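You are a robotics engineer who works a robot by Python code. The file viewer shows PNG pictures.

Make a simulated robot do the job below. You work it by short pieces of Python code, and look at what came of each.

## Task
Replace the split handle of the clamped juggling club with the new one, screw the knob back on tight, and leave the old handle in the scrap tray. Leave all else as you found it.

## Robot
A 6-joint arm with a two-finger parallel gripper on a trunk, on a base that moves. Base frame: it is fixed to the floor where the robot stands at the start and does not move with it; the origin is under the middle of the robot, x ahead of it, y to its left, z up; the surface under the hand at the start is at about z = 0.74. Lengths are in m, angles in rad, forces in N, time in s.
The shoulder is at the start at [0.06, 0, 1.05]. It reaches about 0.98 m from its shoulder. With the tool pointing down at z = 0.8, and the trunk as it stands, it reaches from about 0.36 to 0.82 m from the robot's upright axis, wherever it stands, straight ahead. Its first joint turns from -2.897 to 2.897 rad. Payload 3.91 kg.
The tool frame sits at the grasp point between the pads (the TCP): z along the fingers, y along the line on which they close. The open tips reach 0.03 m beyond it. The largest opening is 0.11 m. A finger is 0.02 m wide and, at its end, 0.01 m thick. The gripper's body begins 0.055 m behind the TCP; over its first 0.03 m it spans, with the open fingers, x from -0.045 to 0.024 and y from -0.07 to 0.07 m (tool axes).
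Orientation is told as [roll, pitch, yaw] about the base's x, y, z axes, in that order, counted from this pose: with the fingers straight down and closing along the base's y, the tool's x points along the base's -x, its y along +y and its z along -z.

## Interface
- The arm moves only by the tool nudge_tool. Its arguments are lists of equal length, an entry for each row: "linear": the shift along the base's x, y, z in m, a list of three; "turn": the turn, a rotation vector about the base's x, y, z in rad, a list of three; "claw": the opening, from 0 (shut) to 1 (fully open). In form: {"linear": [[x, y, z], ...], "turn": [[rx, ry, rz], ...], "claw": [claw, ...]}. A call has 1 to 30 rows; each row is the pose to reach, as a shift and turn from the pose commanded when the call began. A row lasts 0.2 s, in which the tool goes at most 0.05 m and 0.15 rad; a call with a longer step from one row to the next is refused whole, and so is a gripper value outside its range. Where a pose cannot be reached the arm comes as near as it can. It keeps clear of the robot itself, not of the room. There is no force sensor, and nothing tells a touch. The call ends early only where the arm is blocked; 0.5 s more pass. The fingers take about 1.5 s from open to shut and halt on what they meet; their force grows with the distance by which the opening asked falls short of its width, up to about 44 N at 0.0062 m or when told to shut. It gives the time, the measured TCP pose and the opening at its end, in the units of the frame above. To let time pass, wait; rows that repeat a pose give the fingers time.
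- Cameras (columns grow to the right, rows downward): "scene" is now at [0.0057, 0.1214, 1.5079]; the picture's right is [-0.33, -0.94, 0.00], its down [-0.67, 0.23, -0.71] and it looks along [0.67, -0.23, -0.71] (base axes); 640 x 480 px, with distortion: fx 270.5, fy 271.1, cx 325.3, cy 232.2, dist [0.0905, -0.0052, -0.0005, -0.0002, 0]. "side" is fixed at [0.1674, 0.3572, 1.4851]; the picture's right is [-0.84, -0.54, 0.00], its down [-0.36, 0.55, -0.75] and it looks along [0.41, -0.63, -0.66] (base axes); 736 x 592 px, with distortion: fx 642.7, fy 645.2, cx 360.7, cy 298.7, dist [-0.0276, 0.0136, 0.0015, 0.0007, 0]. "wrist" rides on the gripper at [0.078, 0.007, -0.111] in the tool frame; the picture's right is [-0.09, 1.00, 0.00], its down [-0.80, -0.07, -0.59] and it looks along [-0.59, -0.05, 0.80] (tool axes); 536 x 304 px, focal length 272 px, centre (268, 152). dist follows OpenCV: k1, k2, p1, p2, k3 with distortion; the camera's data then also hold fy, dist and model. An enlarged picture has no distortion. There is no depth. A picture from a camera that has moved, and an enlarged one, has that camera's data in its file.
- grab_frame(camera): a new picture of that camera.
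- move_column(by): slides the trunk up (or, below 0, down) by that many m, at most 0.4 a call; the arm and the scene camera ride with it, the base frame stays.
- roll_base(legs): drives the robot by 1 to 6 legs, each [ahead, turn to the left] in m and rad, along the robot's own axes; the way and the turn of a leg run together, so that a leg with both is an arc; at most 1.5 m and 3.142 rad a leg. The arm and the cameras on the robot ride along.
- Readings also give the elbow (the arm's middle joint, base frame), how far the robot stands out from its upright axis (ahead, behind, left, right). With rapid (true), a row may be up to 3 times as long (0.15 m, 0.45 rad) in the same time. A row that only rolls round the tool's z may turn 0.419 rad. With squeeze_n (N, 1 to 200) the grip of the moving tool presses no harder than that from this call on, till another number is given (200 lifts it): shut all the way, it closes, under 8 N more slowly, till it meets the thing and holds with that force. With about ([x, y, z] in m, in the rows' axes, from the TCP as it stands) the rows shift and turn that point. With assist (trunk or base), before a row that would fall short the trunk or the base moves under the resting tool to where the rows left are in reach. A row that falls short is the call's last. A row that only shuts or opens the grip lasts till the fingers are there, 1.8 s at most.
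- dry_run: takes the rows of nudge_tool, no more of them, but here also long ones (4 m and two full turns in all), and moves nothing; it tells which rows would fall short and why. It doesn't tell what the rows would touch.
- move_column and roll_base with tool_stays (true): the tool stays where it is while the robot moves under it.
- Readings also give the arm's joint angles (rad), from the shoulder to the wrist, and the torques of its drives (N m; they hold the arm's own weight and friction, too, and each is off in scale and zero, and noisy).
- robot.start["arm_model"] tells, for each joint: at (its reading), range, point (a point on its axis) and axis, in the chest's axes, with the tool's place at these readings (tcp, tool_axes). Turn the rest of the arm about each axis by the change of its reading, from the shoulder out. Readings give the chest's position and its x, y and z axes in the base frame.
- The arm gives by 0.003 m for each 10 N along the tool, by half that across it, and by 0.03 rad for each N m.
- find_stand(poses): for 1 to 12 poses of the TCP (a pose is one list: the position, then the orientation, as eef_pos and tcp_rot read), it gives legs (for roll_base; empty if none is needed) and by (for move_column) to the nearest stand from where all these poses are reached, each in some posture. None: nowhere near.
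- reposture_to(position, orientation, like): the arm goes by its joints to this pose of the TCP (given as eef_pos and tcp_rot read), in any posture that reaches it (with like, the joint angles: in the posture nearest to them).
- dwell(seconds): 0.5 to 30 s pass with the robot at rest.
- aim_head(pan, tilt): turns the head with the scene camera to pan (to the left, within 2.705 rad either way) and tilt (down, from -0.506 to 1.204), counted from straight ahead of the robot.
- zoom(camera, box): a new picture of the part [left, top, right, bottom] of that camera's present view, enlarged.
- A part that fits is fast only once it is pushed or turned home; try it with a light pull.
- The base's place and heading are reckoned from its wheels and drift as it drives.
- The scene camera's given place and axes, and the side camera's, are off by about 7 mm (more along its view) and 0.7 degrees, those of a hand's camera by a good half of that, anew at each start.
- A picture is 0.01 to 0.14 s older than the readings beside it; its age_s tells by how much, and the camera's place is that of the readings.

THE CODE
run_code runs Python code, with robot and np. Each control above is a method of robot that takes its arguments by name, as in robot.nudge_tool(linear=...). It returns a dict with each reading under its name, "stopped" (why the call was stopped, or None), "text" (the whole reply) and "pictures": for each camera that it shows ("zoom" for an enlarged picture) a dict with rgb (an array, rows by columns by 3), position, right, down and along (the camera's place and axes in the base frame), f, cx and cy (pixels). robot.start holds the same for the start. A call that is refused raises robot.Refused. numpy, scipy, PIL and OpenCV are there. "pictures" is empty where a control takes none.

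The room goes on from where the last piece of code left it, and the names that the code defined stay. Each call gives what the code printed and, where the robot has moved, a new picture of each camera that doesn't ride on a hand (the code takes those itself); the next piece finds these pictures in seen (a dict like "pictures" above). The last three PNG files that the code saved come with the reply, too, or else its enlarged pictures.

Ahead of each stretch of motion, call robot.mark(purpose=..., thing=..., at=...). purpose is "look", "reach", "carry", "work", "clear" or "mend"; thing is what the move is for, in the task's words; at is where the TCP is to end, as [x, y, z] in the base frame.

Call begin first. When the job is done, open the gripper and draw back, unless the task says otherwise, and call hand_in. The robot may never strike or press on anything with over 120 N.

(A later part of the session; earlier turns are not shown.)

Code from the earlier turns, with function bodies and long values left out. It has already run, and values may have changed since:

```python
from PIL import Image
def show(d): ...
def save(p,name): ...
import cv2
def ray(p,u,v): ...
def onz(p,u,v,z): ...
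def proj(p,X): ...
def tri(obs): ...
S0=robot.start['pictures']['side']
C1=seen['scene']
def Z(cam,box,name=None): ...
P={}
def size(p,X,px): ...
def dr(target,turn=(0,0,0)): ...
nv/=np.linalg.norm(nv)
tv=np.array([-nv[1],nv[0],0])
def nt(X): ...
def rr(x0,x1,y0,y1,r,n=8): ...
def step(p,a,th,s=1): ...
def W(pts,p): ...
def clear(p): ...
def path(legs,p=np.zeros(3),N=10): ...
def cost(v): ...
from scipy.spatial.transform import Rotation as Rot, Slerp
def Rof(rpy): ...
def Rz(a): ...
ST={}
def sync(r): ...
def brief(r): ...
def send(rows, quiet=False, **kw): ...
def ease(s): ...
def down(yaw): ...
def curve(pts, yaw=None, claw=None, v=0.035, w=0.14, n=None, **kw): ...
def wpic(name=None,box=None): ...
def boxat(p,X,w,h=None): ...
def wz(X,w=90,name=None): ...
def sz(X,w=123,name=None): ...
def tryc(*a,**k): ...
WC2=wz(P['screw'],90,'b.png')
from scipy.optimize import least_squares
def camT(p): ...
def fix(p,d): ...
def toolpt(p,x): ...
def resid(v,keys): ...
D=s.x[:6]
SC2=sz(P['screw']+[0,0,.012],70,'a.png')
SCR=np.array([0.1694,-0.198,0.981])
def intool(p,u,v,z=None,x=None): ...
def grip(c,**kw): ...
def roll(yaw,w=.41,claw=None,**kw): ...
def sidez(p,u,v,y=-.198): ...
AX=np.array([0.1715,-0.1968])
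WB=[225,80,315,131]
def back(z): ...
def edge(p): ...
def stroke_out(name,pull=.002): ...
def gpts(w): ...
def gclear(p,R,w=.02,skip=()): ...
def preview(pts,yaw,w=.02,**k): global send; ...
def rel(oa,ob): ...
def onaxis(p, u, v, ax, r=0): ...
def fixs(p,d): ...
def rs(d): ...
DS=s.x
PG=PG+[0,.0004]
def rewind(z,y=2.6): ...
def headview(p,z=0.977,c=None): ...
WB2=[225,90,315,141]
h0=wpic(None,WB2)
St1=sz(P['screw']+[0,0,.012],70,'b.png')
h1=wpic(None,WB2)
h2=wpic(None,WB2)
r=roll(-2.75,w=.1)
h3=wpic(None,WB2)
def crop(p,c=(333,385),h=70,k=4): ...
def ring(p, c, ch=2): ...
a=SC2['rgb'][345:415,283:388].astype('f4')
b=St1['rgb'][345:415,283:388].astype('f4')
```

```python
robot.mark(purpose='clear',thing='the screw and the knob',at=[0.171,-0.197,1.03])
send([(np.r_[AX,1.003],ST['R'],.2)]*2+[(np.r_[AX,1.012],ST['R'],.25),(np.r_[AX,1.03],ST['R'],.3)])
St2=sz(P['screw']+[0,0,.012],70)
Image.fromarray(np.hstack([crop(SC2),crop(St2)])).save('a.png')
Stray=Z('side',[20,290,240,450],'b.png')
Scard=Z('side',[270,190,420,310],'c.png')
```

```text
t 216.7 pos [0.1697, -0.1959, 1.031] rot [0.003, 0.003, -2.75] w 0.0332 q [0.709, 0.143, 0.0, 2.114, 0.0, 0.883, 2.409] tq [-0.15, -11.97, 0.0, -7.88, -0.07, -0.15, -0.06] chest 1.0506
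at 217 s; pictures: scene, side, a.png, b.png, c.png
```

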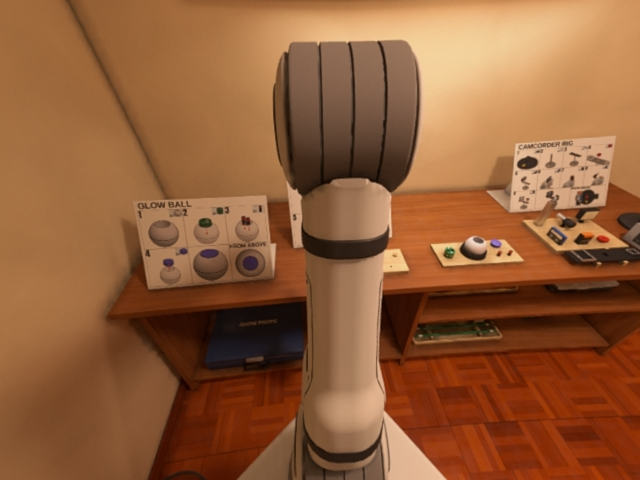

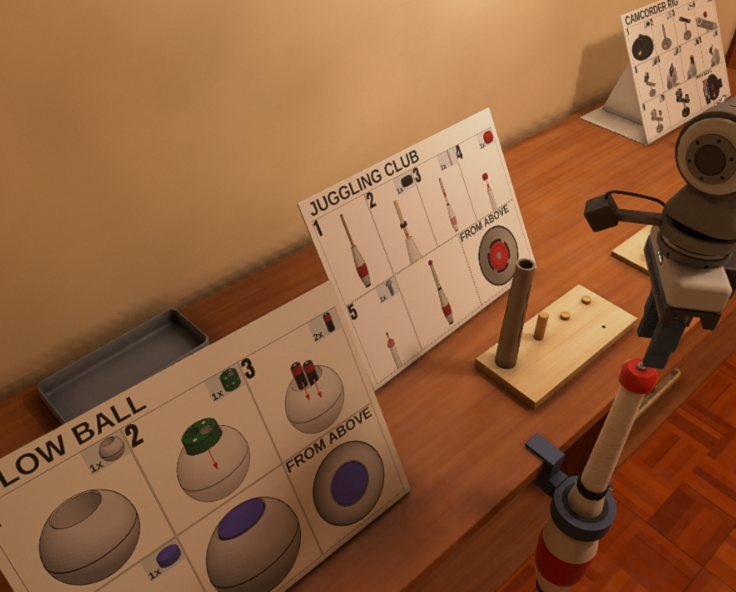

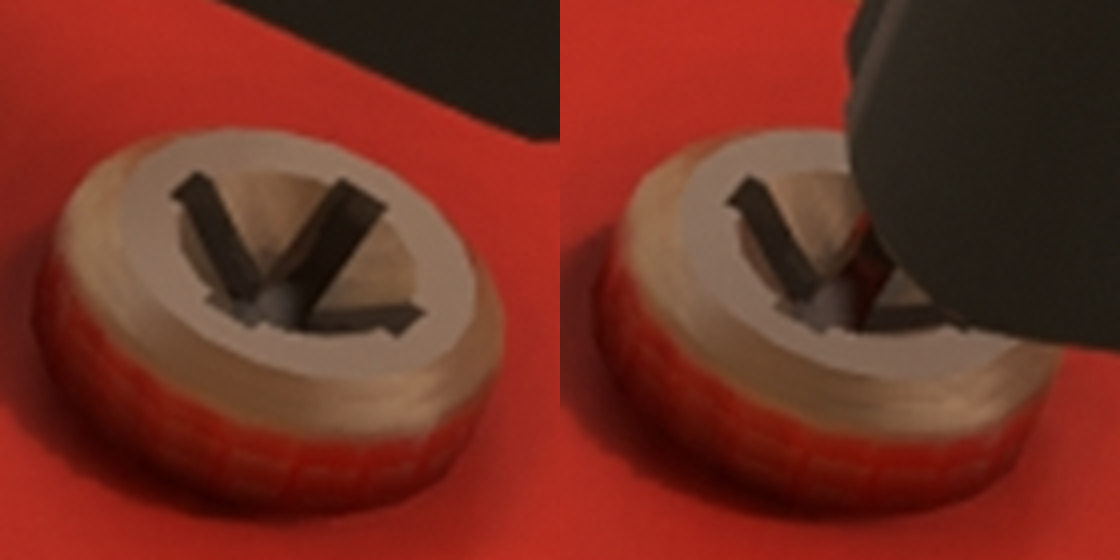

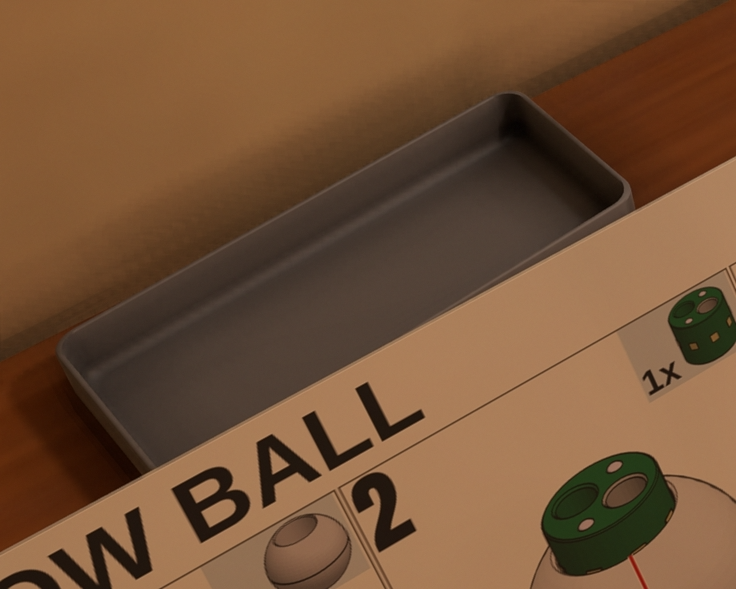

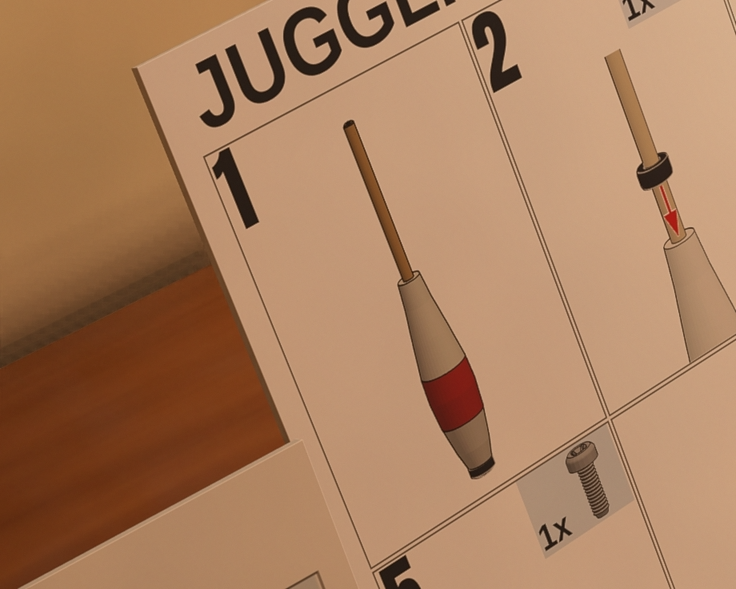

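```python
Sf=fixs(Stray,DS)
for z in(.765,.77,.775):
    print(z,[nt(onz(Sf,u,v,z)) for u,v in[(515,88),(638,192),(54,348),(150,472)]])
X=onz(Sf,515,94,.77);print('inner wall',onaxis(Sf,512,138,X[:2]))
print('wall foot',nt(onz(Sf,600,65,.74)),nt(onz(Sf,20,365,.74)))
CT,e=tri([(fixs(Scard,DS),300,440),(C1,130,297)]);print('card TR',CT,nt(CT),e)
print('card top',[nt(onz(fixs(S0,DS),u,v,1.003)) for u,v in[(333,281),(0,455)]], 'jug TL',nt(onz(fixs(Scard,DS),135,67,1.003)))
AM=robot.start['arm_model'];JA=np.array(AM['axis']);JP=np.array(AM['point']);Q0=np.array(AM['at']);RNG=np.array(AM['range'])
def fk(q,base=(0,0,0),zc=1.05):
    R=np.eye(3);t=np.zeros(3);pts=[]
    for i in range(7):
        pts.append(R@JP[i]+t)
        if i==2: continue
        Ri=Rot.from_rotvec(JA[i]/np.linalg.norm(JA[i])*(q[i]-Q0[i])).as_matrix()
        t=t+R@(JP[i]-Ri@JP[i]);R=R@Ri
    B=Rz(base[2]);o=np.array([base[0],base[1],zc])
    return B@(R@np.array(AM['tcp'])+t)+o,B@R@np.array(AM['tool_axes']).T,np.array(pts)@B.T+o
IDX=[0,1,3,4,5,6]
def ik(p,R,q0,base,zc):
    def f(x):
        q=np.zeros(7);q[IDX]=x;a,b,_=fk(q,base,zc);return np.r_[a-p,.3*Rot.from_matrix(b@R.T).as_rotvec()]
    lo,hi=RNG[IDX,0],RNG[IDX,1]
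    s=least_squares(f,np.clip(np.array(q0)[IDX],lo+1e-4,hi-1e-4),bounds=(lo,hi));q=np.zeros(7);q[IDX]=s.x;return q,np.linalg.norm(s.fun)
L=ST['last'];BP=L['robot x, y, heading'];print(fk(L['joint angles'],BP,1.0506)[0],L['eef_pos'],BP)
def Wn(n,t,z): return nv*n+tv*t+np.array([0,0,z])
def seg(a,b,n=25): return a+(b-a)*np.linspace(0,1,n)[:,None]
def cardpts(n0,n1,t0,t1):
    return np.array([Wn(n0+(n1-n0)*s,t,.74+.265*s) for s in np.linspace(0,1,16) for t in np.linspace(t0,t1,28)])
GLOW=cardpts(.37,.52,.038,.455);JUG=cardpts(.525,.68,-.45,-.028)
from scipy.spatial import cKDTree
KT=cKDTree(np.vstack([GLOW,JUG]))
def armclear(pts):
    return min(KT.query(seg(pts[1],pts[3]))[0].min()-.065,KT.query(seg(pts[3],pts[4]))[0].min()-.06,KT.query(seg(pts[4],pts[5]))[0].min()-.05)
def trayR(al,be):
    h=tv; dn=-np.array([0,0,1.])*np.cos(be)+nv*np.sin(be)
    z=h*np.cos(al)+dn*np.sin(al); x=-(h*np.sin(al)-dn*np.cos(al)); y=np.cross(z,x);return np.array([x,y,z]).T
for base in[(0,0,0),(-.03,0,.08),(-.06,-.005,.16)]:
  for zc in(1.05,1.18):
    for al,be in[(70,10),(70,20),(70,30)]:
        R=trayR(np.radians(al),np.radians(be));p=Wn(.795,.19,.765)-.02*R[:,2]
        q,e=ik(p,R,[0,1,0,.8,0,1,-1.3],base,zc);print(base,zc,al,be,q,round(e,4),round(armclear(fk(q,base,zc)[2]),3))
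```

```text
0.765 [array([0.8706, 0.1137, 0.765 ]), array([0.765 , 0.1052, 0.765 ]), array([0.8508, 0.3528, 0.765 ]), array([0.7553, 0.347 , 0.765 ])]
0.77 [array([0.865 , 0.1156, 0.77  ]), array([0.7601, 0.1071, 0.77  ]), array([0.8454, 0.353 , 0.77  ]), array([0.7505, 0.3473, 0.77  ])]
0.775 [array([0.8594, 0.1175, 0.775 ]), array([0.7553, 0.1091, 0.775 ]), array([0.8399, 0.3533, 0.775 ]), array([0.7457, 0.3476, 0.775 ])]
inner wall (array([ 0.8634, -0.1231,  0.7421]), np.float64(-0.00703777725710969))
wall foot [0.8852 0.0613 0.74  ] [0.8782 0.367  0.74  ]
card TR [ 0.5164 -0.1097  1.0005] [0.5264 0.0397 1.0005] [0.0008086158629547857, 0.0008086158629548512]
card top [array([0.5219, 0.0407, 1.003 ]), array([0.5308, 0.4196, 1.003 ])] jug TL [ 0.6818 -0.0258  1.003 ]
[ 0.1703 -0.1939  1.0311] [0.1697, -0.1959, 1.031] [-0.2672, -0.0796, 0.367]
(0, 0, 0) 1.05 70 10 [ 0.1483  1.1976  0.      1.0041  0.4693  0.7759 -1.7765] 0.0 0.062
(0, 0, 0) 1.05 70 20 [ 0.1411  1.1219  0.      1.2042  0.6418  0.5106 -2.0076] 0.0 0.06
(0, 0, 0) 1.05 70 30 [ 0.1336  1.0798  0.      1.3573  1.106   0.3038 -2.5221] 0.0 0.043
(0, 0, 0) 1.18 70 10 [ 0.1483  1.4642  0.      0.8151  0.5091  0.7073 -1.8305] 0.0 0.081
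(0, 0, 0) 1.18 70 20 [ 0.1411  1.3841  0.      1.0391  0.7645  0.4363 -2.1453] 0.0 0.076
(0, 0, 0) 1.18 70 30 [ 0.1336  1.348   0.      1.1922  1.44    0.2731 -2.8702] 0.0 0.058
(-0.03, 0, 0.08) 1.05 70 10 [ 0.2287  1.3041  0.      0.7719  0.4201  0.8895 -1.7038] 0.0 0.032
(-0.03, 0, 0.08) 1.05 70 20 [ 0.2218  1.2006  0.      1.0272  0.5522  0.5922 -1.903 ] 0.0 0.042
(-0.03, 0, 0.08) 1.05 70 30 [ 0.2147  1.1444  0.      1.2058  0.8911  0.3518 -2.2962] 0.0 0.03
(-0.03, 0, 0.08) 1.18 70 10 [ 0.2287  1.6177  0.      0.4717  0.4246  0.8773 -1.7109] 0.0 0.035
(-0.03, 0, 0.08) 1.18 70 20 [ 0.2218  1.4714  0.      0.8298  0.6165  0.531  -1.9789] 0.0 0.055
(-0.03, 0, 0.08) 1.18 70 30 [ 0.2147  1.414   0.      1.0226  1.1048  0.3047 -2.5218] 0.0 0.043
(-0.06, -0.005, 0.16) 1.05 70 10 [ 0.3025  1.512   0.      0.3304  0.3612  1.1036 -1.5917] 0.0 -0.024
(-0.06, -0.005, 0.16) 1.05 70 20 [ 0.2956  1.3011  0.      0.8066  0.4711  0.6946 -1.7974] 0.0 0.019
(-0.06, -0.005, 0.16) 1.05 70 30 [ 0.2885  1.2209  0.      1.0315  0.7131  0.4167 -2.0998] 0.0 0.014
(-0.06, -0.005, 0.16) 1.18 70 10 [ 0.3011  1.7435  0.      0.1961  0.3824  0.9805 -1.6316] 0.0186 0.002
(-0.06, -0.005, 0.16) 1.18 70 20 [ 0.2956  1.6131  0.      0.51    0.4797  0.6809 -1.8085] 0.0 0.022
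(-0.06, -0.005, 0.16) 1.18 70 30 [ 0.2885  1.5012  0.      0.8121  0.8141  0.3727 -2.2092] 0.0 0.024
at 217 s; pictures: none, as the robot has not moved
```

```python
def gripR(h,a,al):
    z=h*np.cos(al)+a*np.sin(al); x=(h*np.sin(al)-a*np.cos(al)); y=np.cross(z,x);return np.array([x,y,z]).T
AL=np.radians(70);DN=np.array([0,0,-1.])
CYL={'club':(AX[0],AX[1],.02,.978),'old':(PG[0],PG[1],.015,.948),'peg2':(.33,-.407,.009,.808)}
def armcyl(pts):
    Q=np.vstack([seg(pts[1],pts[3]),seg(pts[3],pts[4]),seg(pts[4],pts[5])]);x,y,r,zt=CYL['club']
    return (np.hypot(np.maximum(np.hypot(Q[:,0]-x,Q[:,1]-y)-r,0),np.maximum(Q[:,2]-zt,0))-.055).min()
def report(rows,base,zc=1.05,q=None,w=.055,verbose=True):
    q=np.array(ST['last']['joint angles']) if q is None else q
    for i,(p,R,c) in enumerate(rows):
        q2,e=ik(p,R,q,base,zc);dq=np.abs(q2-q).max();q=q2;pts=fk(q,base,zc)[2];G=gpts(w)@R.T+p
        if verbose: print(i,p.round(3),q.round(2),'e%.4f dq%.2f'%(e,dq),'armcard %.3f gcard %.3f armclub %.3f'%(armclear(pts),KT.query(G)[0].min(),armcyl(pts)),{k:round(float(v),3) for k,v in gclear(p,R,w).items()},'zmin %.3f wall %.3f'%(G[:,2].min(),.878-(G@nv).max()))
    return q
for psi in(-60,-75,-90,-105):
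    a=np.array([np.cos(np.radians(psi)),np.sin(np.radians(psi)),0]);R=gripR(DN,a,AL);p=np.r_[PG,.885]-.021*R[:,2]
    print(psi);report([(p-.06*R[:,2],R,0),(p,R,0)],BP,q=np.array([.7,.6,0,1.8,1.0,1.0,1.5]))
    report([(p,R,0)],BP,q=np.array([.7,.6,0,1.8,-1.0,1.0,1.5]))
```

```text
-60
0 [ 0.314 -0.262  0.913] [ 0.45  0.72  0.    2.14 -2.07  1.07  2.88] e0.0000 dq3.07 armcard 0.196 gcard 0.129 armclub 0.037 {'club': 0.005, 'old': 0.037, 'peg2': 0.131} zmin 0.842 wall 0.446
1 [ 0.343 -0.311  0.892] [ 0.55  0.8   0.    2.02 -2.16  1.03  2.86] e0.0000 dq0.12 armcard 0.169 gcard 0.117 armclub 0.012 {'club': 0.026, 'old': 0.013, 'peg2': 0.077} zmin 0.821 wall 0.406
0 [ 0.343 -0.311  0.892] [ 0.55  0.8   0.    2.02 -2.16  1.03  2.86] e0.0000 dq1.36 armcard 0.169 gcard 0.117 armclub 0.012 {'club': 0.026, 'old': 0.013, 'peg2': 0.077} zmin 0.821 wall 0.406
-75
0 [ 0.333 -0.254  0.913] [ 0.39  0.79  0.    1.94 -1.68  1.14  2.7 ] e0.0000 dq2.68 armcard 0.140 gcard 0.088 armclub 0.091 {'club': 0.049, 'old': 0.037, 'peg2': 0.141} zmin 0.842 wall 0.430
1 [ 0.347 -0.309  0.892] [ 0.49  0.85  0.    1.86 -1.78  1.1   2.7 ] e0.0000 dq0.11 armcard 0.119 gcard 0.088 armclub 0.059 {'club': 0.06, 'old': 0.013, 'peg2': 0.085} zmin 0.821 wall 0.400
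0 [ 0.347 -0.309  0.892] [ 0.49  0.85  0.    1.86 -1.78  1.1   2.7 ] e0.0000 dq1.20 armcard 0.119 gcard 0.088 armclub 0.059 {'club': 0.06, 'old': 0.013, 'peg2': 0.085} zmin 0.821 wall 0.400
-90
0 [ 0.352 -0.252  0.913] [ 0.37  0.88  0.    1.69 -1.38  1.28  2.55] e0.0000 dq2.38 armcard 0.083 gcard 0.037 armclub 0.134 {'club': 0.089, 'old': 0.037, 'peg2': 0.148} zmin 0.842 wall 0.412
1 [ 0.352 -0.308  0.892] [ 0.47  0.93  0.    1.67 -1.47  1.22  2.56] e0.0000 dq0.10 armcard 0.070 gcard 0.049 armclub 0.098 {'club': 0.089, 'old': 0.013, 'peg2': 0.091} zmin 0.821 wall 0.396
0 [ 0.352 -0.308  0.892] [ 0.47  0.93  0.    1.67 -1.47  1.22  2.56] e0.0000 dq1.06 armcard 0.070 gcard 0.049 armclub 0.098 {'club': 0.089, 'old': 0.013, 'peg2': 0.091} zmin 0.821 wall 0.396
-105
0 [ 0.372 -0.254  0.913] [ 0.38  1.01  0.    1.4  -1.16  1.47  2.43] e0.0000 dq2.16 armcard 0.023 gcard 0.004 armclub 0.158 {'club': 0.122, 'old': 0.037, 'peg2': 0.153} zmin 0.842 wall 0.378
1 [ 0.358 -0.309  0.892] [ 0.47  1.02  0.    1.44 -1.23  1.4   2.46] e0.0000 dq0.09 armcard 0.024 gcard 0.011 armclub 0.122 {'club': 0.117, 'old': 0.013, 'peg2': 0.096} zmin 0.821 wall 0.377
0 [ 0.358 -0.309  0.892] [ 0.47  1.02  0.    1.44 -1.23  1.4   2.46] e0.0000 dq0.96 armcard 0.024 gcard 0.011 armclub 0.122 {'club': 0.117, 'old': 0.013, 'peg2': 0.096} zmin 0.821 wall 0.377
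at 217 s; pictures: none, as the robot has not moved
```

```python
So=sz(np.array([.3525,-.328,.955]),70,'a.png')
def path6(pts,R1,claw,v=.04,w=.13,rs=(0,1),p0=None,R0_=None,n=None):
    p0=ST['p'] if p0 is None else p0;Ra=ST['R'] if R0_ is None else R0_
    P_=np.array([p0]+[np.array(q,float) for q in pts])
    def bez(s):
        Q=P_.copy()
        while len(Q)>1: Q=Q[:-1]*(1-s)+Q[1:]*s
        return Q[0]
    ss=np.linspace(0,1,200);B=np.array([bez(s) for s in ss]);L=np.r_[0,np.cumsum(np.linalg.norm(np.diff(B,axis=0),axis=1))]
    rv=Rot.from_matrix(R1@Ra.T).as_rotvec();ang=np.linalg.norm(rv)
    n=n or int(max(1,np.ceil(L[-1]/v*1.25),np.ceil(ang/w/(rs[1]-rs[0]))));rows=[]
    for i in range(1,n+1):
        u=i/n;e=.5*u+.5*ease(u);s=np.interp(e*L[-1],L,ss) if L[-1]>1e-9 else 1
        k=np.clip((u-rs[0])/(rs[1]-rs[0]),0,1)
        rows.append((bez(s),Rot.from_rotvec(rv*k).as_matrix()@Ra,claw))
    return rows
psi=np.radians(-80);a_=np.array([np.cos(psi),np.sin(psi),0]);RG=gripR(DN,a_,AL);GP=np.r_[PG,.885];pg=GP-.021*RG[:,2]
pre=pg-.045*RG[:,2]
rows=path6([[0.23,-0.197,1.075],[0.33,-0.19,1.04],pre-.06*RG[:,2],pre],RG,.5,rs=(0,.95))
report(rows,BP)
def dry(rows):
    lin=[[float(x) for x in (p-ST['p'])] for p,R,c in rows];tr=[[float(x) for x in Rot.from_matrix(R@ST['R'].T).as_rotvec()] for p,R,c in rows]
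    print(robot.dry_run(linear=lin,turn=tr,claw=[float(c) for p,R,c in rows])['text'])
dry(rows)
```

```text
0 [ 0.181 -0.197  1.036] [ 0.66  0.17  0.    2.07 -0.11  0.93  2.44] e0.0000 dq0.11 armcard 0.354 gcard 0.250 armclub 0.207 {'club': 0.027, 'old': 0.164, 'peg2': 0.282} zmin 1.003 wall 0.543
1 [ 0.193 -0.197  1.042] [ 0.61  0.19  0.    2.02 -0.22  0.97  2.47] e0.0000 dq0.11 armcard 0.338 gcard 0.234 armclub 0.212 {'club': 0.031, 'old': 0.157, 'peg2': 0.282} zmin 1.006 wall 0.534
2 [ 0.21  -0.196  1.046] [ 0.56  0.23  0.    1.97 -0.32  1.02  2.49] e0.0000 dq0.10 armcard 0.319 gcard 0.216 armclub 0.217 {'club': 0.034, 'old': 0.147, 'peg2': 0.281} zmin 1.008 wall 0.524
3 [ 0.229 -0.196  1.047] [ 0.51  0.28  0.    1.91 -0.42  1.06  2.5 ] e0.0000 dq0.10 armcard 0.297 gcard 0.195 armclub 0.220 {'club': 0.035, 'old': 0.136, 'peg2': 0.278} zmin 1.007 wall 0.512
4 [ 0.249 -0.197  1.043] [ 0.47  0.34  0.    1.86 -0.51  1.09  2.5 ] e0.0000 dq0.10 armcard 0.273 gcard 0.173 armclub 0.219 {'club': 0.036, 'old': 0.124, 'peg2': 0.273} zmin 1.002 wall 0.502
5 [ 0.269 -0.198  1.034] [ 0.44  0.4   0.    1.82 -0.61  1.11  2.5 ] e0.0000 dq0.10 armcard 0.247 gcard 0.151 armclub 0.216 {'club': 0.039, 'old': 0.111, 'peg2': 0.265} zmin 0.993 wall 0.489
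6 [ 0.287 -0.2    1.021] [ 0.41  0.47  0.    1.79 -0.71  1.12  2.5 ] e0.0000 dq0.10 armcard 0.220 gcard 0.130 armclub 0.209 {'club': 0.048, 'old': 0.097, 'peg2': 0.254} zmin 0.980 wall 0.472
7 [ 0.303 -0.204  1.004] [ 0.39  0.53  0.    1.77 -0.81  1.12  2.51] e0.0000 dq0.11 armcard 0.194 gcard 0.110 armclub 0.198 {'club': 0.062, 'old': 0.082, 'peg2': 0.241} zmin 0.964 wall 0.459
8 [ 0.315 -0.21   0.986] [ 0.38  0.59  0.    1.77 -0.92  1.12  2.53] e0.0000 dq0.11 armcard 0.172 gcard 0.093 armclub 0.186 {'club': 0.075, 'old': 0.069, 'peg2': 0.227} zmin 0.947 wall 0.449
9 [ 0.324 -0.217  0.967] [ 0.37  0.64  0.    1.77 -1.04  1.12  2.55] e0.0000 dq0.12 armcard 0.155 gcard 0.078 armclub 0.171 {'club': 0.069, 'old': 0.06, 'peg2': 0.211} zmin 0.930 wall 0.443
10 [ 0.33  -0.225  0.949] [ 0.36  0.7   0.    1.78 -1.16  1.12  2.57] e0.0000 dq0.12 armcard 0.141 gcard 0.068 armclub 0.156 {'club': 0.065, 'old': 0.053, 'peg2': 0.194} zmin 0.910 wall 0.439
11 [ 0.335 -0.235  0.934] [ 0.37  0.74  0.    1.8  -1.29  1.13  2.6 ] e0.0000 dq0.13 armcard 0.130 gcard 0.062 armclub 0.140 {'club': 0.067, 'old': 0.046, 'peg2': 0.174} zmin 0.884 wall 0.436
12 [ 0.338 -0.246  0.921] [ 0.37  0.78  0.    1.82 -1.42  1.14  2.62] e0.0000 dq0.13 armcard 0.123 gcard 0.064 armclub 0.123 {'club': 0.067, 'old': 0.039, 'peg2': 0.156} zmin 0.861 wall 0.429
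13 [ 0.34  -0.257  0.912] [ 0.39  0.82  0.    1.85 -1.55  1.16  2.64] e0.0000 dq0.13 armcard 0.119 gcard 0.069 armclub 0.107 {'club': 0.065, 'old': 0.032, 'peg2': 0.141} zmin 0.844 wall 0.423
14 [ 0.342 -0.267  0.908] [ 0.4   0.83  0.    1.85 -1.6   1.17  2.65] e0.0000 dq0.05 armcard 0.115 gcard 0.072 armclub 0.098 {'club': 0.064, 'old': 0.025, 'peg2': 0.129} zmin 0.837 wall 0.418
every row is in reach
at 217 s; pictures: scene, side, a.png
```

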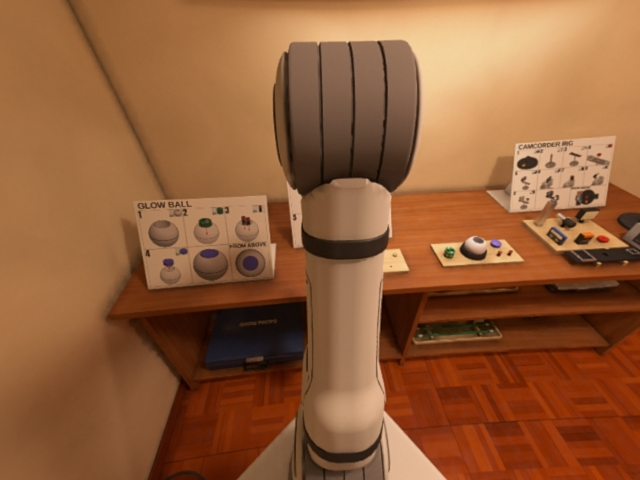

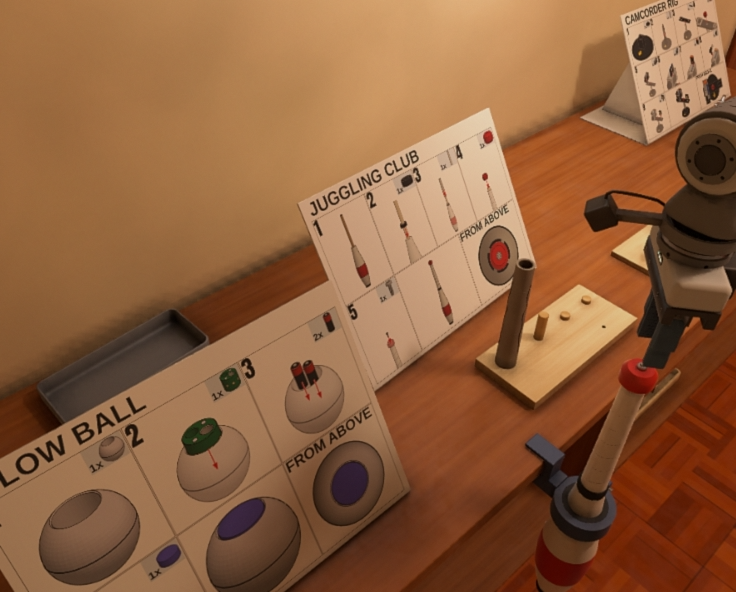

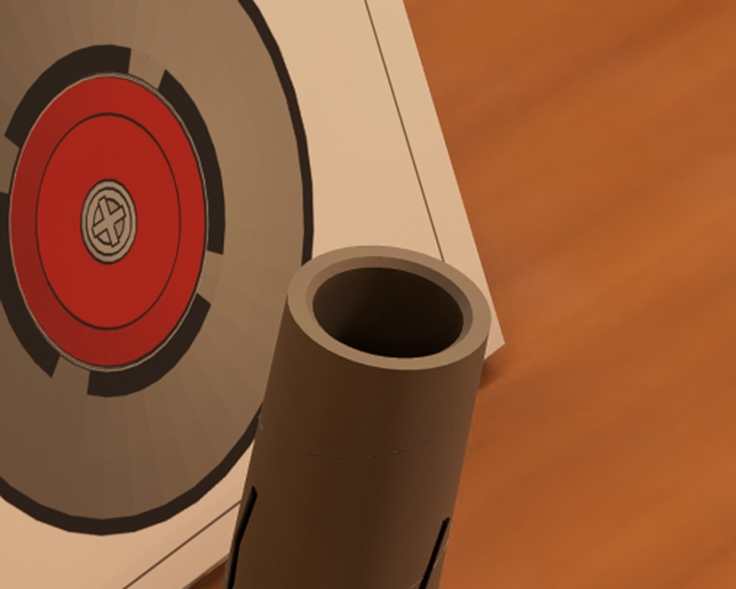

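```python
print(onz(fixs(So,DS),388.5,307,.948))
robot.mark(purpose='reach',thing='the split handle',at=[float(x) for x in pg])
send(rows)
Wf=wpic('a.png'); Sfin=sz(np.array([.1694,-.198,.96]),70,'b.png')
print(proj(fix(Wf,D),GP),proj(fix(Wf,D),np.r_[PG,.80]))
```

```text
[ 0.3533 -0.3294  0.948 ]
t 220.0 pos [0.341, -0.2661, 0.9063] rot [-0.002, -1.222, -1.393] w 0.0549 q [0.398, 0.831, 0.0, 1.852, -1.593, 1.168, 2.649] tq [0.05, -22.03, -0.03, -5.72, -0.5, 0.97, -0.07] chest 1.0507  
[269.8451  93.852 ] [258.5643 -47.9658]
at 220 s; pictures: scene, side, a.png, b.png
```

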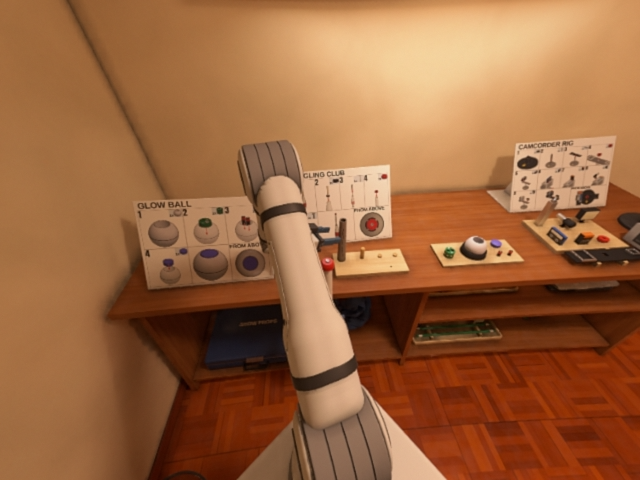

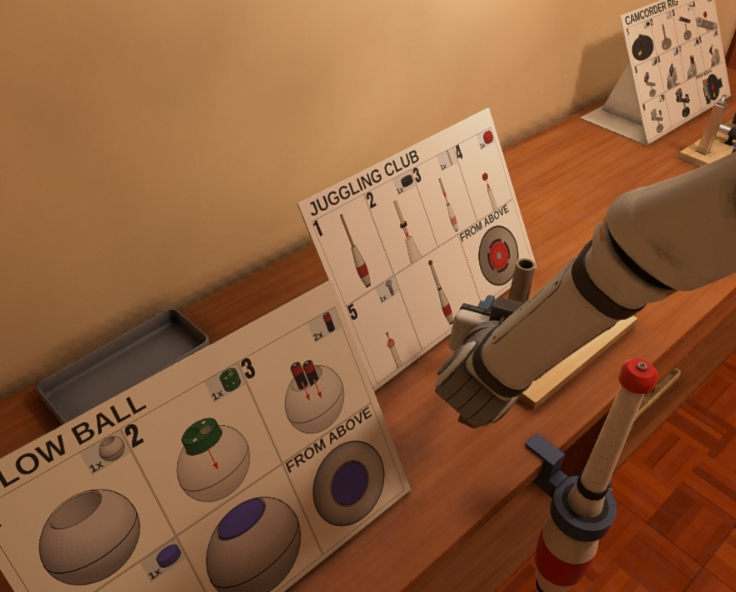

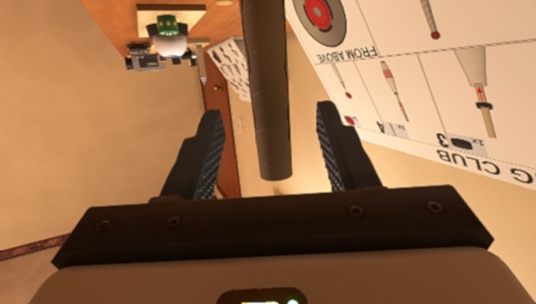

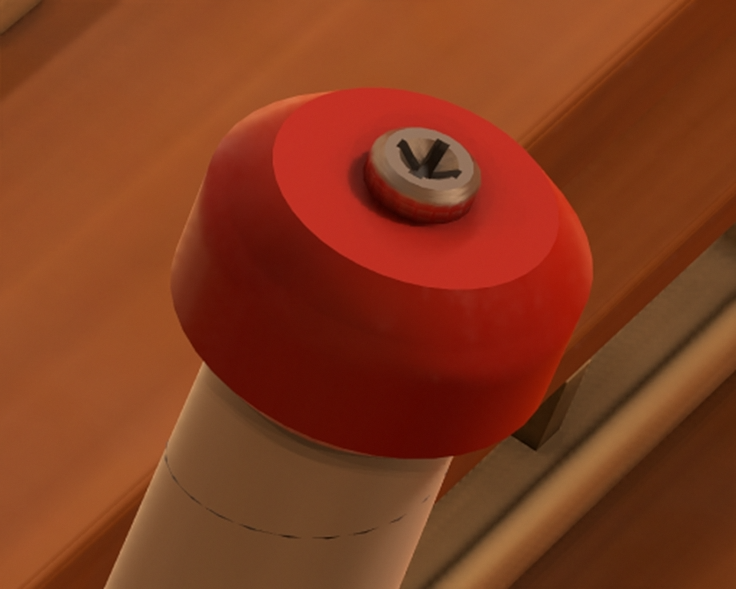

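```python
pg=pg+[.0008,-.001,0]
send(path6([pg],RG,.5,v=.02),quiet=True)
grip(0.17)
robot.mark(purpose='carry',thing='the split handle, to the scrap tray',at=[0.81,-0.03,0.785])
send(path6([pg+[0,0,.07]],RG,.17,v=.018))
Wf=wpic('a.png')
hT=tv-.08*nv;hT/=np.linalg.norm(hT);nT=np.cross(hT,[0,0,1.])
def RT(be): return gripR(hT,DN*np.cos(be)+nT*np.sin(be),AL)
HT=(seg(np.r_[PG,.948],np.r_[PG,.758],12)-pg)@RG   # handle axis in the tool frame
def hclear(rows):
    for p,R,c in rows:
        Q=HT@R.T+p;x,y,r,zt=CYL['club']
        print(Q[-1].round(3),'card %.3f club %.3f'%(KT.query(Q)[0].min()-.017,np.hypot(np.maximum(np.hypot(Q[:,0]-x,Q[:,1]-y)-r,0),np.maximum(Q[:,2]-zt,0)).min()-.017),end=' | ')
    print()
CYL.pop('old',None)
carry=np.array([0.44,-0.17,1.115])
rows=path6([ST['p']+[0,0,.08],[0.38,-0.27,1.11],carry],RT(np.radians(12)),.17)
qc=report(rows,BP,w=.03);hclear(rows);dry(rows)
```

```text
t 222.1 pos [0.3498, -0.3084, 0.8916] rot [-0.002, -1.221, -1.396] w 0.0268 q [0.478, 0.876, 0.0, 1.801, -1.663, 1.133, 2.648] tq [-0.02, -22.76, 0.08, -5.59, -0.55, 0.88, -0.05] chest 1.0506  
t 223.5 pos [0.3494, -0.3089, 0.9626] rot [-0.002, -1.22, -1.396] w 0.0268 q [0.48, 0.733, 0.0, 1.827, -1.609, 1.122, 2.519] tq [-0.49, -21.51, -0.01, -6.43, -0.61, 0.93, -0.08] chest 1.0506  
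0 [ 0.35  -0.309  0.974] [ 0.5   0.68  0.    1.82 -1.51  1.02  2.44] e0.0000 dq0.10 armcard 0.150 gcard 0.110 armclub 0.111 {'club': 0.073, 'peg2': 0.154} zmin 0.918 wall 0.408
1 [ 0.351 -0.308  0.99 ] [ 0.52  0.62  0.    1.8  -1.38  0.93  2.33] e0.0000 dq0.13 armcard 0.166 gcard 0.120 armclub 0.131 {'club': 0.085, 'peg2': 0.167} zmin 0.949 wall 0.406
2 [ 0.353 -0.305  1.008] [ 0.54  0.57  0.    1.77 -1.21  0.87  2.19] e0.0000 dq0.17 armcard 0.185 gcard 0.128 armclub 0.156 {'club': 0.102, 'peg2': 0.184} zmin 0.976 wall 0.403
3 [ 0.358 -0.299  1.028] [ 0.56  0.52  0.    1.72 -1.02  0.83  2.02] e0.0000 dq0.20 armcard 0.207 gcard 0.134 armclub 0.186 {'club': 0.117, 'peg2': 0.204} zmin 0.994 wall 0.399
4 [ 0.364 -0.29   1.048] [ 0.57  0.5   0.    1.66 -0.81  0.83  1.86] e0.0000 dq0.21 armcard 0.230 gcard 0.141 armclub 0.217 {'club': 0.134, 'peg2': 0.226} zmin 1.012 wall 0.393
5 [ 0.372 -0.277  1.067] [ 0.58  0.48  0.    1.59 -0.61  0.86  1.71] e0.0000 dq0.20 armcard 0.252 gcard 0.151 armclub 0.248 {'club': 0.154, 'peg2': 0.25} zmin 1.029 wall 0.387
6 [ 0.383 -0.262  1.082] [ 0.59  0.48  0.    1.52 -0.43  0.91  1.6 ] e0.0000 dq0.18 armcard 0.269 gcard 0.166 armclub 0.274 {'club': 0.173, 'peg2': 0.271} zmin 1.044 wall 0.380
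7 [ 0.394 -0.244  1.095] [ 0.59  0.49  0.    1.45 -0.27  0.97  1.52] e0.0000 dq0.16 armcard 0.282 gcard 0.165 armclub 0.294 {'club': 0.192, 'peg2': 0.29} zmin 1.056 wall 0.372
8 [ 0.405 -0.227  1.103] [ 0.6   0.51  0.    1.38 -0.13  1.02  1.46] e0.0000 dq0.15 armcard 0.291 gcard 0.149 armclub 0.306 {'club': 0.207, 'peg2': 0.308} zmin 1.065 wall 0.365
9 [ 0.416 -0.209  1.109] [0.61 0.53 0.   1.33 0.01 1.07 1.42] e0.0000 dq0.14 armcard 0.296 gcard 0.134 armclub 0.302 {'club': 0.219, 'peg2': 0.324} zmin 1.072 wall 0.358
10 [ 0.426 -0.193  1.113] [0.62 0.55 0.   1.28 0.14 1.1  1.39] e0.0000 dq0.13 armcard 0.298 gcard 0.122 armclub 0.298 {'club': 0.226, 'peg2': 0.339} zmin 1.075 wall 0.352
11 [ 0.434 -0.18   1.114] [0.63 0.57 0.   1.25 0.27 1.14 1.36] e0.0000 dq0.13 armcard 0.297 gcard 0.113 armclub 0.294 {'club': 0.229, 'peg2': 0.353} zmin 1.076 wall 0.347
12 [ 0.44  -0.17   1.115] [0.65 0.59 0.   1.24 0.4  1.16 1.33] e0.0000 dq0.13 armcard 0.295 gcard 0.108 armclub 0.291 {'club': 0.23, 'peg2': 0.364} zmin 1.076 wall 0.343
[ 0.355 -0.311  0.839] card 0.117 club 0.179 | [ 0.358 -0.294  0.855] card 0.127 club 0.173 | [ 0.362 -0.275  0.876] card 0.139 club 0.169 | [ 0.369 -0.253  0.901] card 0.151 club 0.168 | [ 0.377 -0.23   0.927] card 0.142 club 0.171 | [ 0.388 -0.203  0.954] card 0.118 club 0.178 | [ 0.401 -0.175  0.98 ] card 0.096 club 0.190 | [ 0.414 -0.146  1.004] card 0.077 club 0.206 | [ 0.428 -0.118  1.025] card 0.065 club 0.223 | [ 0.441 -0.093  1.045] card 0.064 club 0.237 | [ 0.453 -0.07   1.063] card 0.071 club 0.247 | [ 0.463 -0.052  1.08 ] card 0.080 club 0.252 | [ 0.471 -0.039  1.097] card 0.089 club 0.252 | 
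every row is in reach
at 224 s; pictures: scene, side, a.png
```

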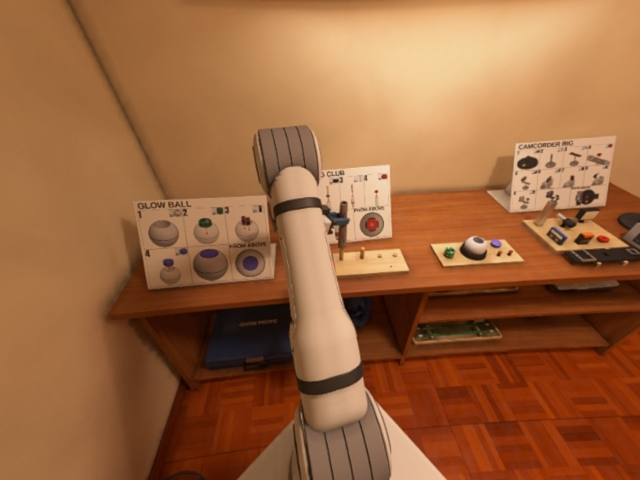

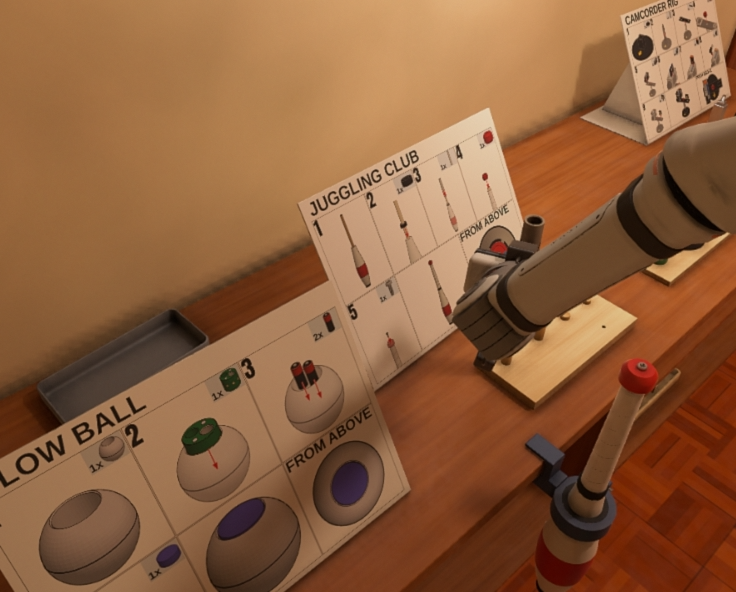

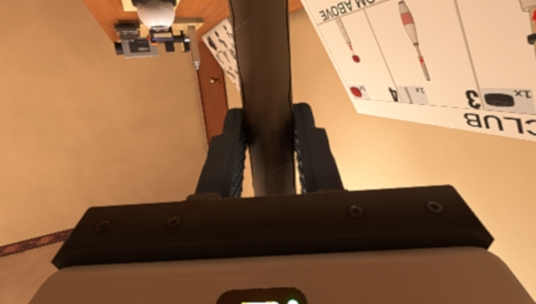

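```python
send(rows)
legs=[(.145,0),(.122,-.345)]
print(path(legs,np.array(BP)))
r=robot.roll_base(legs=[list(l) for l in legs],tool_stays=True);print(r['text']);sync(r)
```

```text
t 226.6 pos [0.4401, -0.1694, 1.1167] rot [0.22, 0.341, -1.701] w 0.0268 q [0.644, 0.59, 0.0, 1.234, 0.396, 1.166, 1.33] tq [-0.32, -21.98, 0.01, -9.73, 0.43, -0.1, -0.09] chest 1.0507  
(array([-0.0127, -0.0041,  0.022 ]), array([0.0266, 0.0376, 0.0438, 0.0607, 0.0983, 0.0206]))
time: 233.4
eef_pos: [0.4413, -0.1675, 1.1162]
tcp_rot: [0.221, 0.339, -1.695]
gripper_width: 0.0268
joint angles: [0.627, 0.073, 0.0, 1.99, 0.459, 1.073, 0.918]
joint torques: [-0.29, -11.33, 0.03, -9.13, 0.32, 0.1, -0.03]
elbow: [0.1077, -0.0346, 1.4474]
trunk travel left (down, up): [-0.475, 0.135]
robot x, y, heading: [-0.0103, 0.0013, 0.03]
stands out: [0.49, 0.26, 0.263, 0.305]
chest position: [-0.0106, 0.0004, 1.0496]
chest axes: [[0.9995, 0.0328, -0.0002], [-0.0328, 0.9995, -0.0001], [0.0002, 0.0001, 1.0]]
head pan, tilt: [-0.75, 0.698]
at 233 s; pictures: scene, side
```

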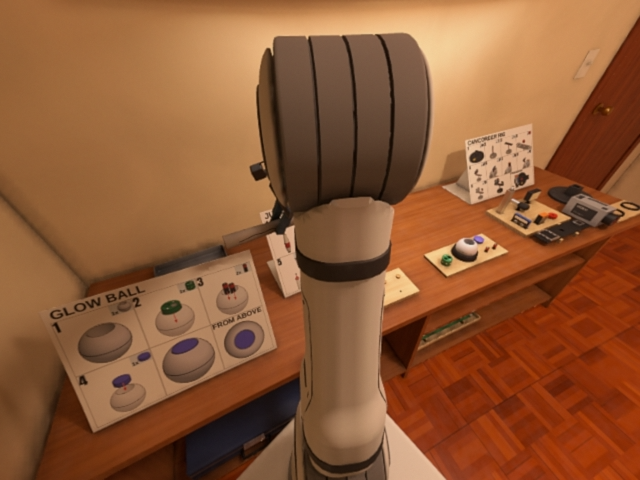

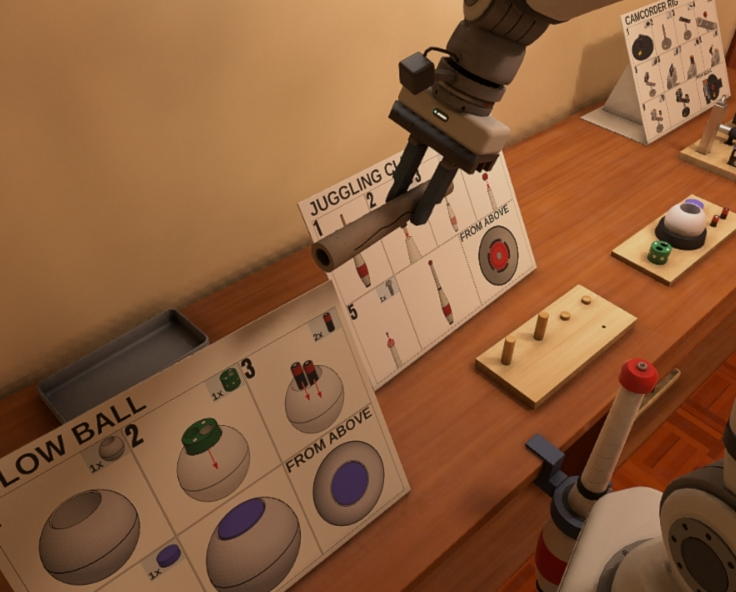

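```python
BP=r['robot x, y, heading'];ST['c']=.17
RTr=RT(np.radians(12))
gp=Wn(.800,.228,.764)-.032*hT;pt=gp-.021*RTr[:,2];print(pt)
hov=pt+[0,0,.05]
rows=path6([[0.60,-0.09,1.16],[0.76,-0.04,1.12],hov+[0,0,.14],hov],RTr,.17,v=.04)
report(rows+[(pt,RTr,.17)],BP,w=.04);hclear(rows);dry(rows+[(pt,RTr,.17)])
```

```text
[ 0.8198 -0.0434  0.7833]
0 [ 0.457 -0.16   1.12 ] [0.59 0.09 0.   1.96 0.46 1.07 0.95] e0.0000 dq0.04 armcard 0.290 gcard 0.105 armclub 0.171 {'club': 0.247, 'peg2': 0.377} zmin 1.080 wall 0.330
1 [ 0.476 -0.151  1.124] [0.55 0.11 0.   1.92 0.45 1.07 1.  ] e0.0000 dq0.05 armcard 0.286 gcard 0.102 armclub 0.171 {'club': 0.264, 'peg2': 0.391} zmin 1.084 wall 0.313
2 [ 0.5   -0.14   1.128] [0.5  0.15 0.   1.87 0.45 1.07 1.05] e0.0000 dq0.05 armcard 0.281 gcard 0.095 armclub 0.171 {'club': 0.285, 'peg2': 0.407} zmin 1.088 wall 0.294
3 [ 0.526 -0.129  1.131] [0.46 0.19 0.   1.8  0.44 1.07 1.11] e0.0000 dq0.06 armcard 0.276 gcard 0.088 armclub 0.171 {'club': 0.309, 'peg2': 0.425} zmin 1.091 wall 0.272
4 [ 0.556 -0.117  1.131] [0.41 0.24 0.   1.73 0.44 1.07 1.16] e0.0000 dq0.07 armcard 0.272 gcard 0.087 armclub 0.171 {'club': 0.335, 'peg2': 0.441} zmin 1.091 wall 0.247
5 [ 0.588 -0.104  1.129] [0.36 0.3  0.   1.65 0.43 1.07 1.22] e0.0000 dq0.08 armcard 0.268 gcard 0.094 armclub 0.171 {'club': 0.363, 'peg2': 0.458} zmin 1.089 wall 0.220
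6 [ 0.621 -0.092  1.123] [0.32 0.38 0.   1.56 0.42 1.07 1.26] e0.0000 dq0.09 armcard 0.265 gcard 0.104 armclub 0.171 {'club': 0.391, 'peg2': 0.475} zmin 1.083 wall 0.191
7 [ 0.655 -0.081  1.112] [0.29 0.46 0.   1.47 0.41 1.07 1.31] e0.0000 dq0.09 armcard 0.258 gcard 0.120 armclub 0.170 {'club': 0.419, 'peg2': 0.491} zmin 1.072 wall 0.162
8 [ 0.688 -0.07   1.096] [0.25 0.54 0.   1.37 0.41 1.07 1.34] e0.0000 dq0.10 armcard 0.243 gcard 0.138 armclub 0.169 {'club': 0.446, 'peg2': 0.505} zmin 1.056 wall 0.133
9 [ 0.719 -0.062  1.075] [0.23 0.63 0.   1.28 0.4  1.06 1.37] e0.0000 dq0.09 armcard 0.227 gcard 0.132 armclub 0.167 {'club': 0.469, 'peg2': 0.516} zmin 1.035 wall 0.106
10 [ 0.746 -0.055  1.05 ] [0.21 0.72 0.   1.19 0.4  1.05 1.39] e0.0000 dq0.09 armcard 0.209 gcard 0.128 armclub 0.164 {'club': 0.488, 'peg2': 0.524} zmin 1.010 wall 0.082
11 [ 0.769 -0.05   1.02 ] [0.2  0.81 0.   1.11 0.4  1.04 1.39] e0.0000 dq0.08 armcard 0.191 gcard 0.129 armclub 0.161 {'club': 0.502, 'peg2': 0.528} zmin 0.980 wall 0.061
12 [ 0.787 -0.047  0.989] [0.19 0.88 0.   1.05 0.4  1.02 1.4 ] e0.0000 dq0.08 armcard 0.173 gcard 0.129 armclub 0.158 {'club': 0.513, 'peg2': 0.53} zmin 0.949 wall 0.045
13 [ 0.8   -0.045  0.958] [0.18 0.95 0.   1.   0.41 1.   1.39] e0.0000 dq0.07 armcard 0.156 gcard 0.127 armclub 0.154 {'club': 0.522, 'peg2': 0.529} zmin 0.918 wall 0.033
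14 [ 0.809 -0.044  0.927] [0.18 1.02 0.   0.97 0.41 0.97 1.38] e0.0000 dq0.06 armcard 0.139 gcard 0.127 armclub 0.151 {'club': 0.529, 'peg2': 0.525} zmin 0.887 wall 0.025
15 [ 0.815 -0.044  0.899] [0.18 1.07 0.   0.94 0.42 0.95 1.37] e0.0000 dq0.05 armcard 0.124 gcard 0.120 armclub 0.148 {'club': 0.526, 'peg2': 0.519} zmin 0.859 wall 0.019
16 [ 0.818 -0.043  0.873] [0.18 1.11 0.   0.92 0.43 0.92 1.36] e0.0000 dq0.04 armcard 0.110 gcard 0.112 armclub 0.145 {'club': 0.524, 'peg2': 0.514} zmin 0.833 wall 0.016
17 [ 0.819 -0.043  0.851] [0.18 1.15 0.   0.91 0.44 0.9  1.35] e0.0000 dq0.04 armcard 0.095 gcard 0.104 armclub 0.142 {'club': 0.521, 'peg2': 0.507} zmin 0.811 wall 0.015
18 [ 0.82  -0.043  0.833] [0.18 1.17 0.   0.91 0.44 0.88 1.34] e0.0000 dq0.03 armcard 0.083 gcard 0.097 armclub 0.141 {'club': 0.518, 'peg2': 0.501} zmin 0.793 wall 0.014
19 [ 0.82  -0.043  0.783] [0.18 1.26 0.   0.88 0.46 0.83 1.3 ] e0.0000 dq0.08 armcard 0.047 gcard 0.088 armclub 0.135 {'club': 0.514, 'peg2': 0.482} zmin 0.743 wall 0.014
[ 0.487 -0.029  1.102] card 0.087 club 0.269 | [ 0.506 -0.02   1.106] card 0.086 club 0.288 | [ 0.53  -0.01   1.109] card 0.088 club 0.311 | [0.556 0.002 1.112] card 0.091 club 0.337 | [0.586 0.014 1.112] card 0.097 club 0.365 | [0.618 0.027 1.11 ] card 0.107 club 0.395 | [0.651 0.039 1.104] card 0.109 club 0.426 | [0.685 0.05  1.093] card 0.104 club 0.457 | [0.718 0.061 1.078] card 0.106 club 0.486 | [0.749 0.069 1.057] card 0.114 club 0.514 | [0.776 0.076 1.031] card 0.128 club 0.539 | [0.799 0.081 1.002] card 0.145 club 0.560 | [0.817 0.084 0.971] card 0.163 club 0.577 | [0.83  0.086 0.939] card 0.182 club 0.591 | [0.839 0.087 0.909] card 0.200 club 0.600 | [0.845 0.087 0.88 ] card 0.215 club 0.606 | [0.848 0.087 0.855] card 0.227 club 0.609 | [0.85  0.087 0.833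] card 0.237 club 0.610 | [0.85  0.087 0.815] card 0.244 club 0.611 | 
every row is in reach
at 233 s; pictures: scene, side
```

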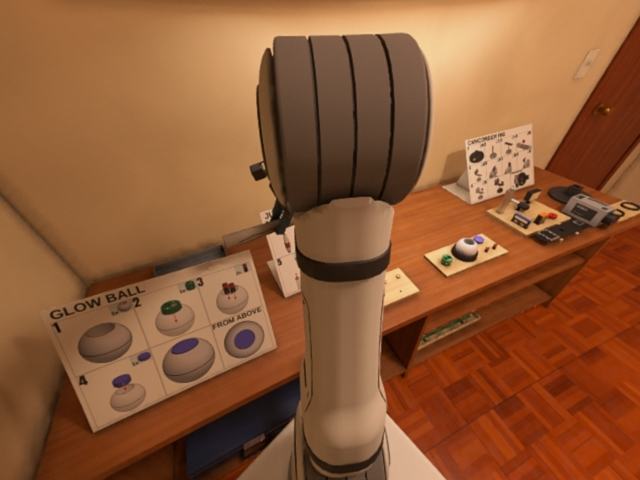

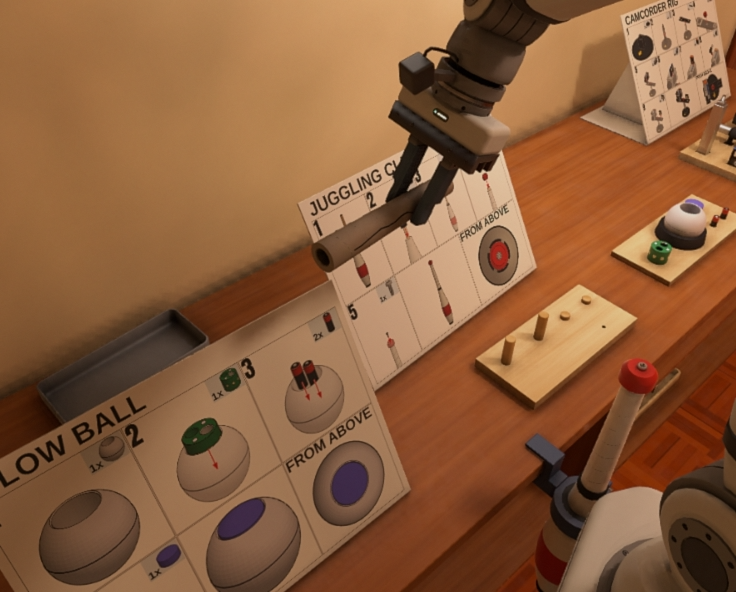

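```python
hov=pt+[0,0,.09]-.02*nv
rows=path6([[0.60,-0.09,1.16],[0.74,-0.04,1.13],hov+[0,0,.12],hov],RTr,.17,v=.04)
send(rows)
Wt=wpic('a.png');St=Z('side',[0,130,330,450],'b.png')
```

```text
t 237.3 pos [0.8022, -0.0373, 0.8724] rot [0.22, 0.339, -1.702] w 0.0268 q [0.175, 1.059, 0.0, 1.031, 0.442, 0.869, 1.342] tq [-0.46, -27.46, -0.05, -9.16, 0.25, -0.25, -0.07] chest 1.0497
at 237 s; pictures: scene, side, a.png, b.png
```

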